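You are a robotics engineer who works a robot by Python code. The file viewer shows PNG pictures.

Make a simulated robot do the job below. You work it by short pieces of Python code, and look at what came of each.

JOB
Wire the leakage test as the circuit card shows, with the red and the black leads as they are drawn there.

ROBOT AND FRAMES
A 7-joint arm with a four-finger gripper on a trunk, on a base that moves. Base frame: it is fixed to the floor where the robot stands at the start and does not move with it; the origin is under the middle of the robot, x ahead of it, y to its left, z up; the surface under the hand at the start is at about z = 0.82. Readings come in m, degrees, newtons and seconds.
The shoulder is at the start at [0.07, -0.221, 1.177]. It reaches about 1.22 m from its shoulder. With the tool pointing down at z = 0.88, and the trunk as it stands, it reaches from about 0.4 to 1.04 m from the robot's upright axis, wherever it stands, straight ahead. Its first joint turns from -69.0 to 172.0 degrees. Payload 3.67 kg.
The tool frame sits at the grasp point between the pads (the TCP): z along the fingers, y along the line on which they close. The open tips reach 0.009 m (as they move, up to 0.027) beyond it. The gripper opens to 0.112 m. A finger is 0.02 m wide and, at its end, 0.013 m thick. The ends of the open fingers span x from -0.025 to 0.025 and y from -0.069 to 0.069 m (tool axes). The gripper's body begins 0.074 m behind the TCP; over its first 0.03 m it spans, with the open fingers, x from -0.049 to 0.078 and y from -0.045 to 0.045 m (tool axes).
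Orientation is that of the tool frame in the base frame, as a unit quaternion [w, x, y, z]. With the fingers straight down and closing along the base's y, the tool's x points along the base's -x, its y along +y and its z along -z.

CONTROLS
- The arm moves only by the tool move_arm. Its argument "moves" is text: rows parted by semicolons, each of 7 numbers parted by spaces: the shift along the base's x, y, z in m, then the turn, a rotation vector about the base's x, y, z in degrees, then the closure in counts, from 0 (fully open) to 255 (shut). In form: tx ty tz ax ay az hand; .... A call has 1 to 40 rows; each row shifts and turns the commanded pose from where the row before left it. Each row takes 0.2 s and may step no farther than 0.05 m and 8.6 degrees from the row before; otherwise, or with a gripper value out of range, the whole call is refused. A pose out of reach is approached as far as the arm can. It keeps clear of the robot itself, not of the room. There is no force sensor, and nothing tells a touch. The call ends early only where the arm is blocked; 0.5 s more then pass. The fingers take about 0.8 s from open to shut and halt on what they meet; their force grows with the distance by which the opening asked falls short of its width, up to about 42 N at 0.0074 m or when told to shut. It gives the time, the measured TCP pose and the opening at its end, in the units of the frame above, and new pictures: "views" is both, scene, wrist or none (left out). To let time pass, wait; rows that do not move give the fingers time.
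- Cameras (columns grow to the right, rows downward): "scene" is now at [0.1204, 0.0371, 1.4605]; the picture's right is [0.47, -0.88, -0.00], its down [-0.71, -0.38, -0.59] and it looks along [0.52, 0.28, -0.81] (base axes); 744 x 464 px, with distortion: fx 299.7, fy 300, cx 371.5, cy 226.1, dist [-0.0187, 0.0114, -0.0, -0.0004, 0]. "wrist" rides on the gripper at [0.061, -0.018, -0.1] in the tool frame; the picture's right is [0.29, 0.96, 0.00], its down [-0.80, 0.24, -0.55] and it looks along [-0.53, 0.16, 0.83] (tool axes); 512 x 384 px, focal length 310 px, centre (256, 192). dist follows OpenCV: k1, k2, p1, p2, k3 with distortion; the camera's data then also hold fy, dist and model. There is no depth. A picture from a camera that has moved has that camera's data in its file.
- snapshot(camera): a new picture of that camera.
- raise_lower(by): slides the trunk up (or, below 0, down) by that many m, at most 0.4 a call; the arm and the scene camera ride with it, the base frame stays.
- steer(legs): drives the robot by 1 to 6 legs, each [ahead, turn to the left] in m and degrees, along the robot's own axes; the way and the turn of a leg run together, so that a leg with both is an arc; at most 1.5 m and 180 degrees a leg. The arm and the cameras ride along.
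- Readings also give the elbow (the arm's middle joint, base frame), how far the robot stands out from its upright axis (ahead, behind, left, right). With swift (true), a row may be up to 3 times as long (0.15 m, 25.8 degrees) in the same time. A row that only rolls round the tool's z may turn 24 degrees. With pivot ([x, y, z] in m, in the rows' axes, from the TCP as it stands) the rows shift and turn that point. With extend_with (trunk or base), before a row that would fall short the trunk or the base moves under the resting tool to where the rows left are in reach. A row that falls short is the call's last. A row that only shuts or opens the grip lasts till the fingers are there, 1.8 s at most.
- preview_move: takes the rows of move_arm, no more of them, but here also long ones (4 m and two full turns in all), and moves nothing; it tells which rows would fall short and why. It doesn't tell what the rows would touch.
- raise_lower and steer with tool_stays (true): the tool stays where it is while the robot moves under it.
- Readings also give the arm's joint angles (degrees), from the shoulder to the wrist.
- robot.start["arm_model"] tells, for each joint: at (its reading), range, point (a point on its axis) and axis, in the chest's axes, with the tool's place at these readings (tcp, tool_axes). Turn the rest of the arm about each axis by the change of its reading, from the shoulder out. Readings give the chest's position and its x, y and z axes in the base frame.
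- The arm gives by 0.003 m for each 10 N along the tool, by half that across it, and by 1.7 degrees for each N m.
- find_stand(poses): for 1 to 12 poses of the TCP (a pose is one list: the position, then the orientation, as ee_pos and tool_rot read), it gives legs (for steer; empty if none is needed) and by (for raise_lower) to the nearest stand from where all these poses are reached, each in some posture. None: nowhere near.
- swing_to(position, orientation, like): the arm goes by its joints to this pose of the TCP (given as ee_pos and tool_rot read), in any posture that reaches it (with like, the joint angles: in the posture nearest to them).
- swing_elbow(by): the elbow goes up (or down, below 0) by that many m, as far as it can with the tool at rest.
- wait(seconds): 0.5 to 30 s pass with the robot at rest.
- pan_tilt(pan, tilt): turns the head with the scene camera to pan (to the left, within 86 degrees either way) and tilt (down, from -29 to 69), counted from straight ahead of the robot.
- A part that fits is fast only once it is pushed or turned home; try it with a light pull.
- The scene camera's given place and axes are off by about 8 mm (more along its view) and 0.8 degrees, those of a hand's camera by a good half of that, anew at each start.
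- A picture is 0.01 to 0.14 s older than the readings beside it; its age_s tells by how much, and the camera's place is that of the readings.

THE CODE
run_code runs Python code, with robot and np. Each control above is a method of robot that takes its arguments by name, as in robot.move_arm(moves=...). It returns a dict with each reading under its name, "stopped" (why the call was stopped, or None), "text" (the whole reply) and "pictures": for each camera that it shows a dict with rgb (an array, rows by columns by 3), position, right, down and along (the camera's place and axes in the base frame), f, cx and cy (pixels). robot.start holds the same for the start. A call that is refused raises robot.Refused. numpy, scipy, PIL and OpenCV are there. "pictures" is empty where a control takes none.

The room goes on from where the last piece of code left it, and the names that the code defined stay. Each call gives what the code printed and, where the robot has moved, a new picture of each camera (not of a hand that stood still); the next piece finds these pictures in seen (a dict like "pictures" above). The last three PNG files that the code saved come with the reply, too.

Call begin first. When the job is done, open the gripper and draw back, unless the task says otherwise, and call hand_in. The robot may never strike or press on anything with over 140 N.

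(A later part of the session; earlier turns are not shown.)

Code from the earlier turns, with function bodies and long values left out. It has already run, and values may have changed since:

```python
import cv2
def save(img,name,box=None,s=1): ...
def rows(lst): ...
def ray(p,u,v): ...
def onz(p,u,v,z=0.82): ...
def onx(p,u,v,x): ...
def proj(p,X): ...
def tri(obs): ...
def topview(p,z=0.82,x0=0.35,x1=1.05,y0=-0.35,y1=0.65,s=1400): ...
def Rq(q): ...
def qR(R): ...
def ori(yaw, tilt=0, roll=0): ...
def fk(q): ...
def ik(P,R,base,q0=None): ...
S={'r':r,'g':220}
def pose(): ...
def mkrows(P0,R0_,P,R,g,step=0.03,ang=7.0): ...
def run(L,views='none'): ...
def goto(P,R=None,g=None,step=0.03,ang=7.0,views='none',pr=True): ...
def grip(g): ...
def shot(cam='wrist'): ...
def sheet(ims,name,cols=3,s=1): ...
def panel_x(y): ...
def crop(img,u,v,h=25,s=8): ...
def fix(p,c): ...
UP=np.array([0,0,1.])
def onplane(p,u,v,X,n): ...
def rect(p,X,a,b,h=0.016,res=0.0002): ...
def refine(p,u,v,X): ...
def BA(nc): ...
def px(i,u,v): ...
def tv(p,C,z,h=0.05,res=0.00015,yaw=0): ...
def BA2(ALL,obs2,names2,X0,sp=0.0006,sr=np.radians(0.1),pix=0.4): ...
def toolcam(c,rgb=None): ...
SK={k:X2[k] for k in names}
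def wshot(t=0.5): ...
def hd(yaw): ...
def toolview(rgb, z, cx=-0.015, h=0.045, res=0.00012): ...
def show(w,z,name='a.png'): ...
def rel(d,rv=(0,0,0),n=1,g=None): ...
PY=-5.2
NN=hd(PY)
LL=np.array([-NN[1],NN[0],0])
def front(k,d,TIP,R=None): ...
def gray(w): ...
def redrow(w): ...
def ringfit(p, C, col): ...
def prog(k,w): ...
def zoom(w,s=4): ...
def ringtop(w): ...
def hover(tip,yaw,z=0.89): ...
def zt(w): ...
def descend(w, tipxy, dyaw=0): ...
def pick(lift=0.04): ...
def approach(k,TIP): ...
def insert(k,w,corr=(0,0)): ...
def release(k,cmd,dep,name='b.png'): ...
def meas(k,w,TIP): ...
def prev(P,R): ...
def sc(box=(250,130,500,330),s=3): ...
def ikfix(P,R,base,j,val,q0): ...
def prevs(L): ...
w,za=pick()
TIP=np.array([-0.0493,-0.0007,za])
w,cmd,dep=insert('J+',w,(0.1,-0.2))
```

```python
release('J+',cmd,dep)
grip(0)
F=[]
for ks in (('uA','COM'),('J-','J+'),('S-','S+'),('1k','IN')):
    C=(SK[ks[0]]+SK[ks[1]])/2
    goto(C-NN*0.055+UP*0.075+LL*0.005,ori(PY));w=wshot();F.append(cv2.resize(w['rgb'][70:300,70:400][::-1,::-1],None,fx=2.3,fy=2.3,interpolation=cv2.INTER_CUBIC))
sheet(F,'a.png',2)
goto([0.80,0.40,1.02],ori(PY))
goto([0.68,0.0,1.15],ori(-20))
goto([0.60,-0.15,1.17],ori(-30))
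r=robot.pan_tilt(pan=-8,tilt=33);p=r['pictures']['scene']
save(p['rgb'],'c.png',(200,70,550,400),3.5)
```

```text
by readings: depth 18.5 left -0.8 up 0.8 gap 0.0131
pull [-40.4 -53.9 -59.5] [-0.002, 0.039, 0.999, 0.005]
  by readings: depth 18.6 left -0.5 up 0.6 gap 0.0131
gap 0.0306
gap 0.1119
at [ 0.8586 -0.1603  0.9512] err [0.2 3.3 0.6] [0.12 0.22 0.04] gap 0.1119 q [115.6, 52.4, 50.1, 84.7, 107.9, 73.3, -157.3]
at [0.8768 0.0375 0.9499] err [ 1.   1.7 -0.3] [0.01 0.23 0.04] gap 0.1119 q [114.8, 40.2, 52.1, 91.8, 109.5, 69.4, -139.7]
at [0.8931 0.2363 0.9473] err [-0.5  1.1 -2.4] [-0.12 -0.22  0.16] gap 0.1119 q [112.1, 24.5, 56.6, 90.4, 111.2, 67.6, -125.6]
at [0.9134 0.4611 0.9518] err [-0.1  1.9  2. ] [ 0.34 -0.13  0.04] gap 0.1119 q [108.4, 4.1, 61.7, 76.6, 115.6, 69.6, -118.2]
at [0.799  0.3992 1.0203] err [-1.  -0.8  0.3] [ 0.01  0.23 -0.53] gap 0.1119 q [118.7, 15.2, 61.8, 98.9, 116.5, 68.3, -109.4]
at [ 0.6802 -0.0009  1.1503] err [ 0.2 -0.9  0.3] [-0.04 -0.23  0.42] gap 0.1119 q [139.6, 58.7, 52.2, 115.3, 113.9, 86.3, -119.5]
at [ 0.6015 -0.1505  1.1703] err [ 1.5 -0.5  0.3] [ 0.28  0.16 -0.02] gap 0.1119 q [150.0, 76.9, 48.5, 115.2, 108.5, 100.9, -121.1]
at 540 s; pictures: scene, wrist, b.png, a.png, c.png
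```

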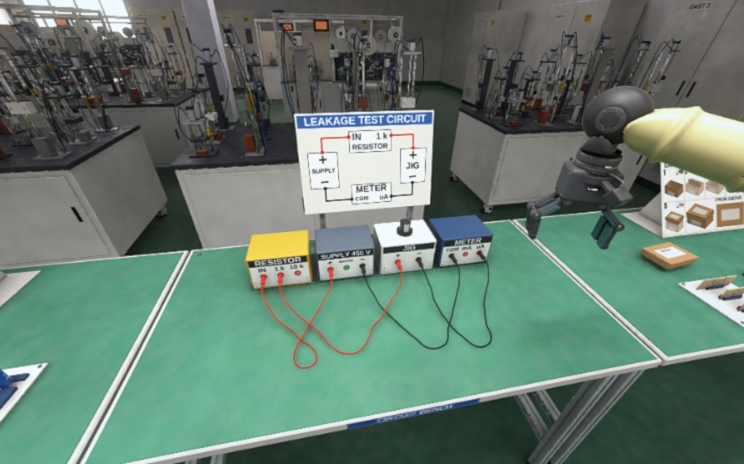

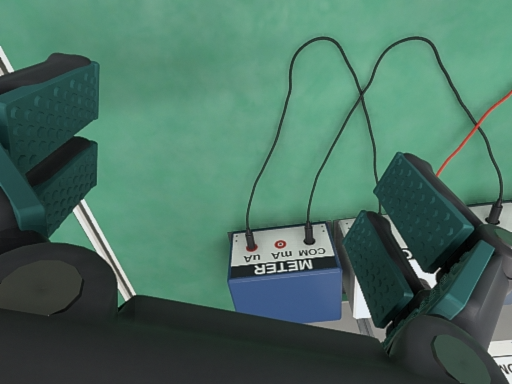

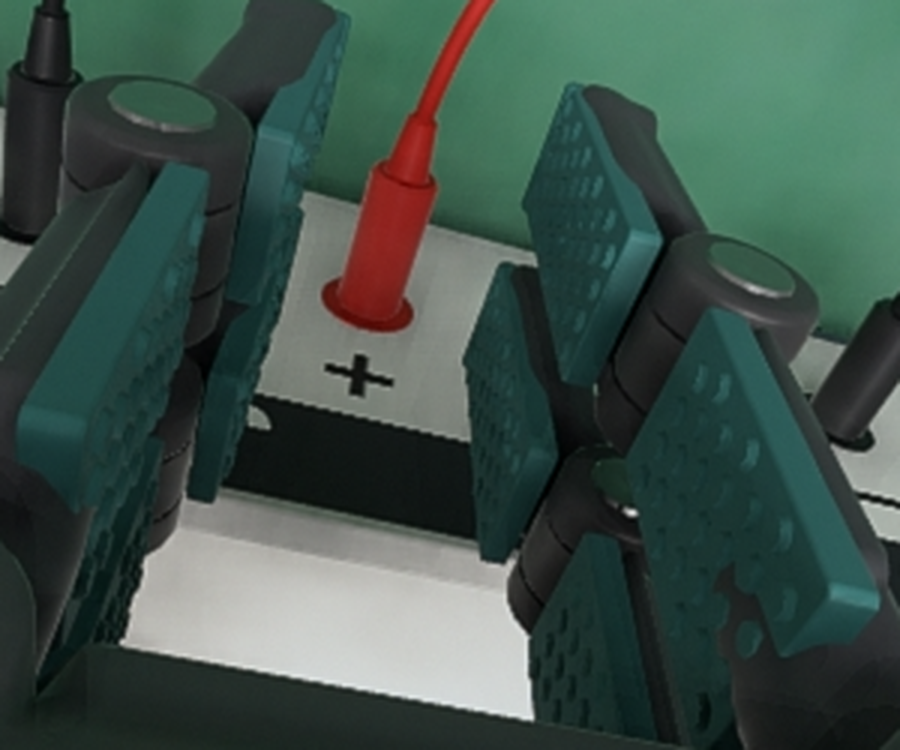

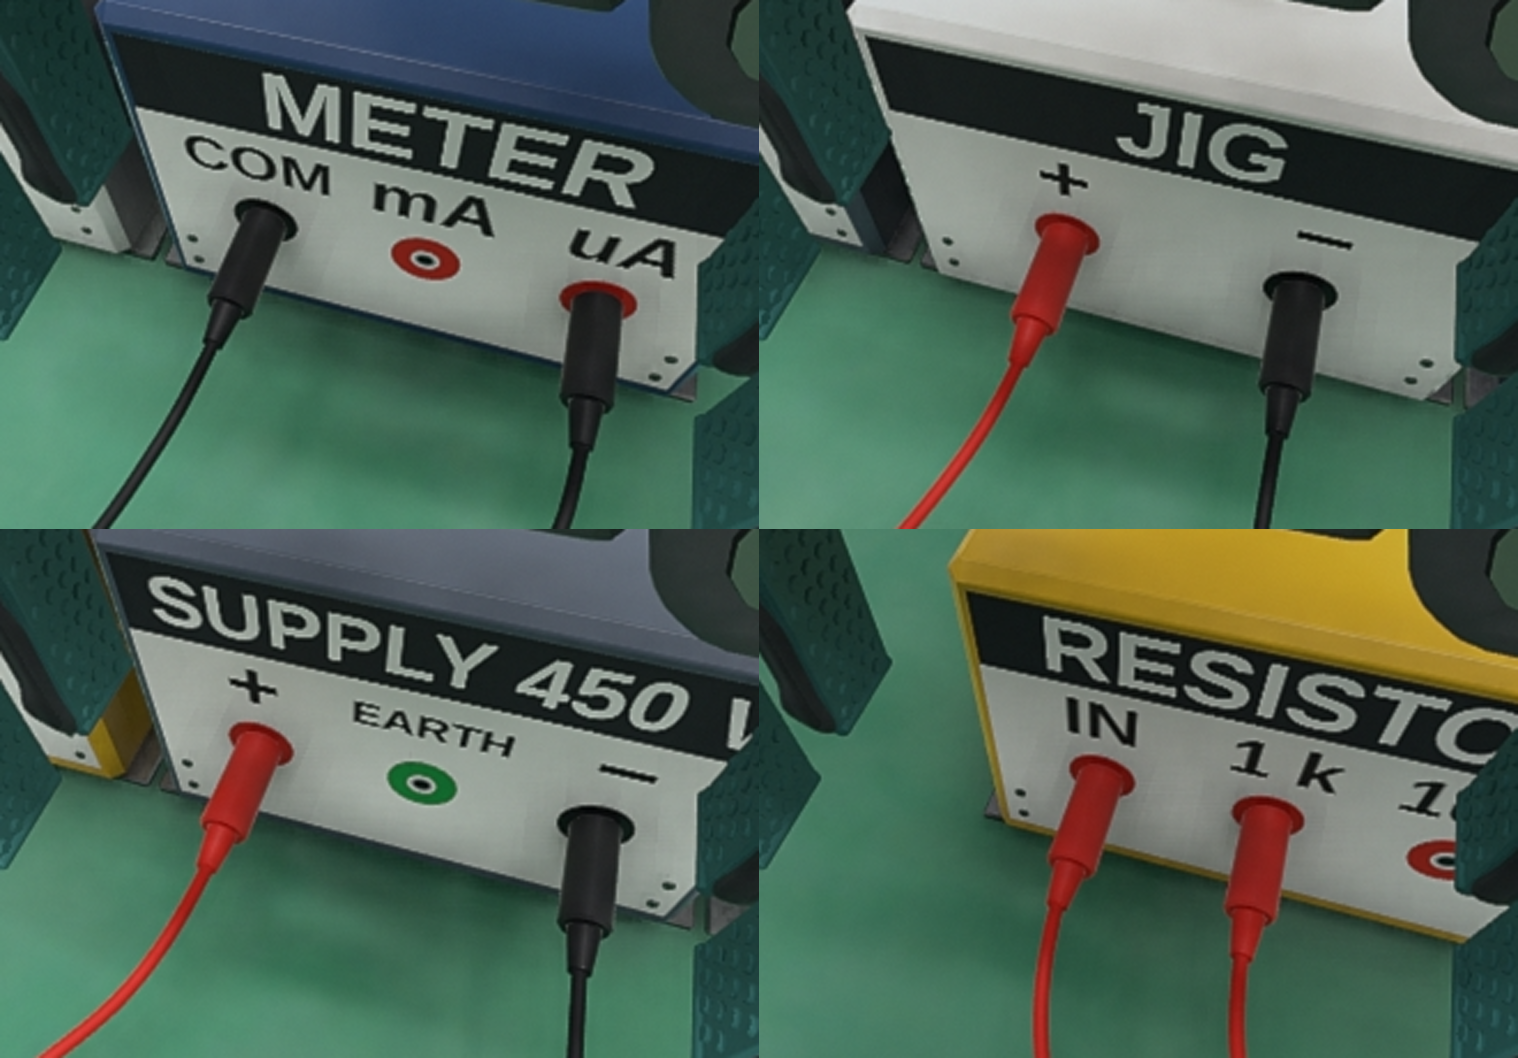

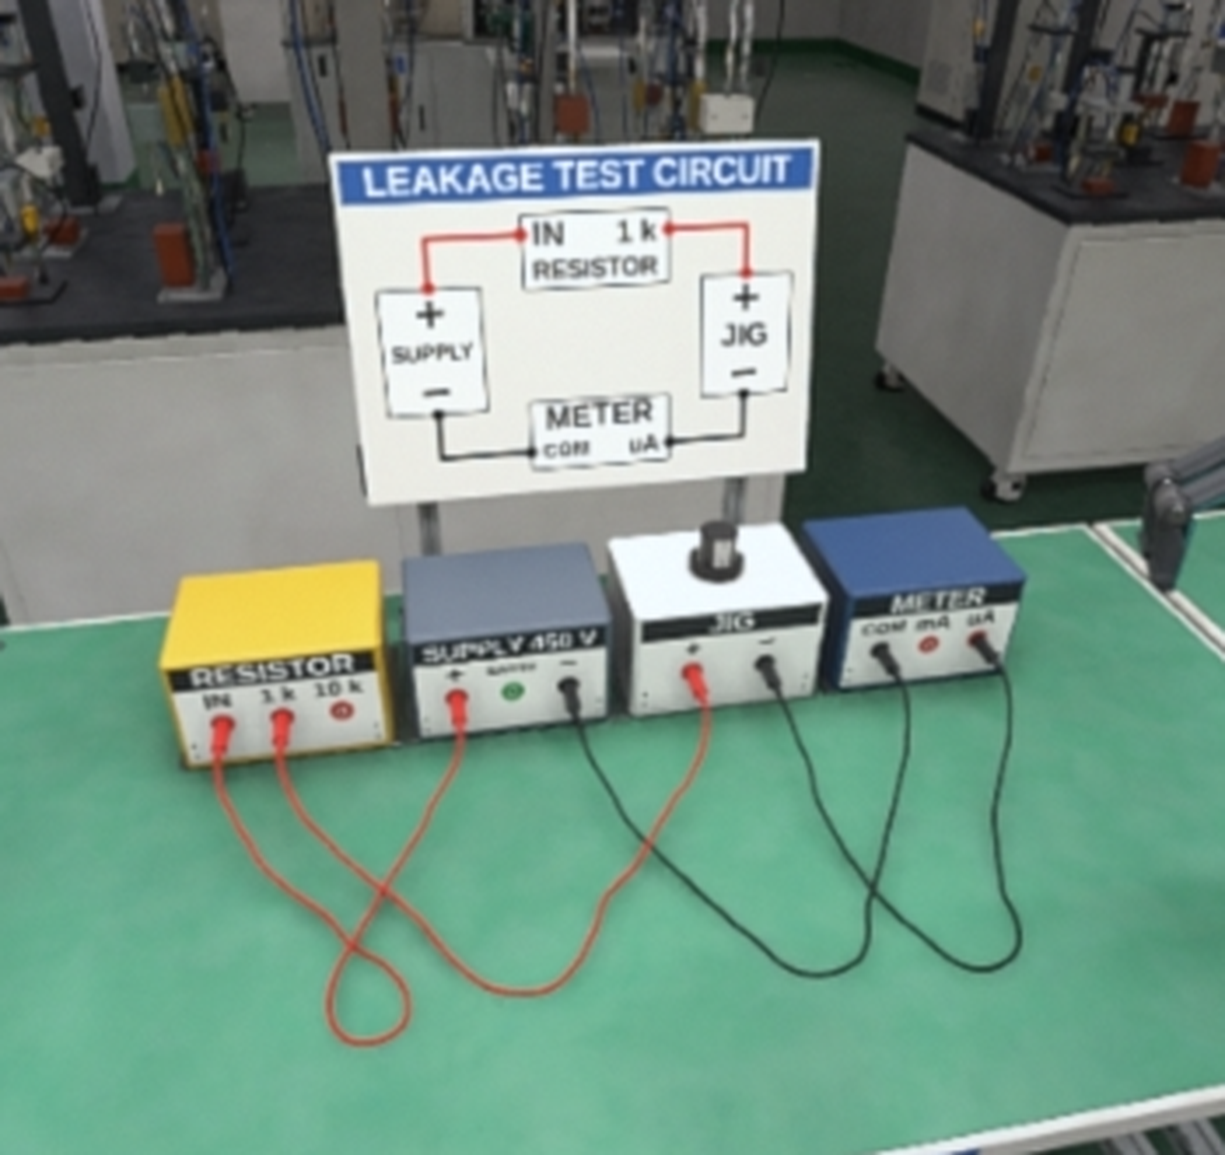

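Request:
hand_in()

```text
Handed in.
```

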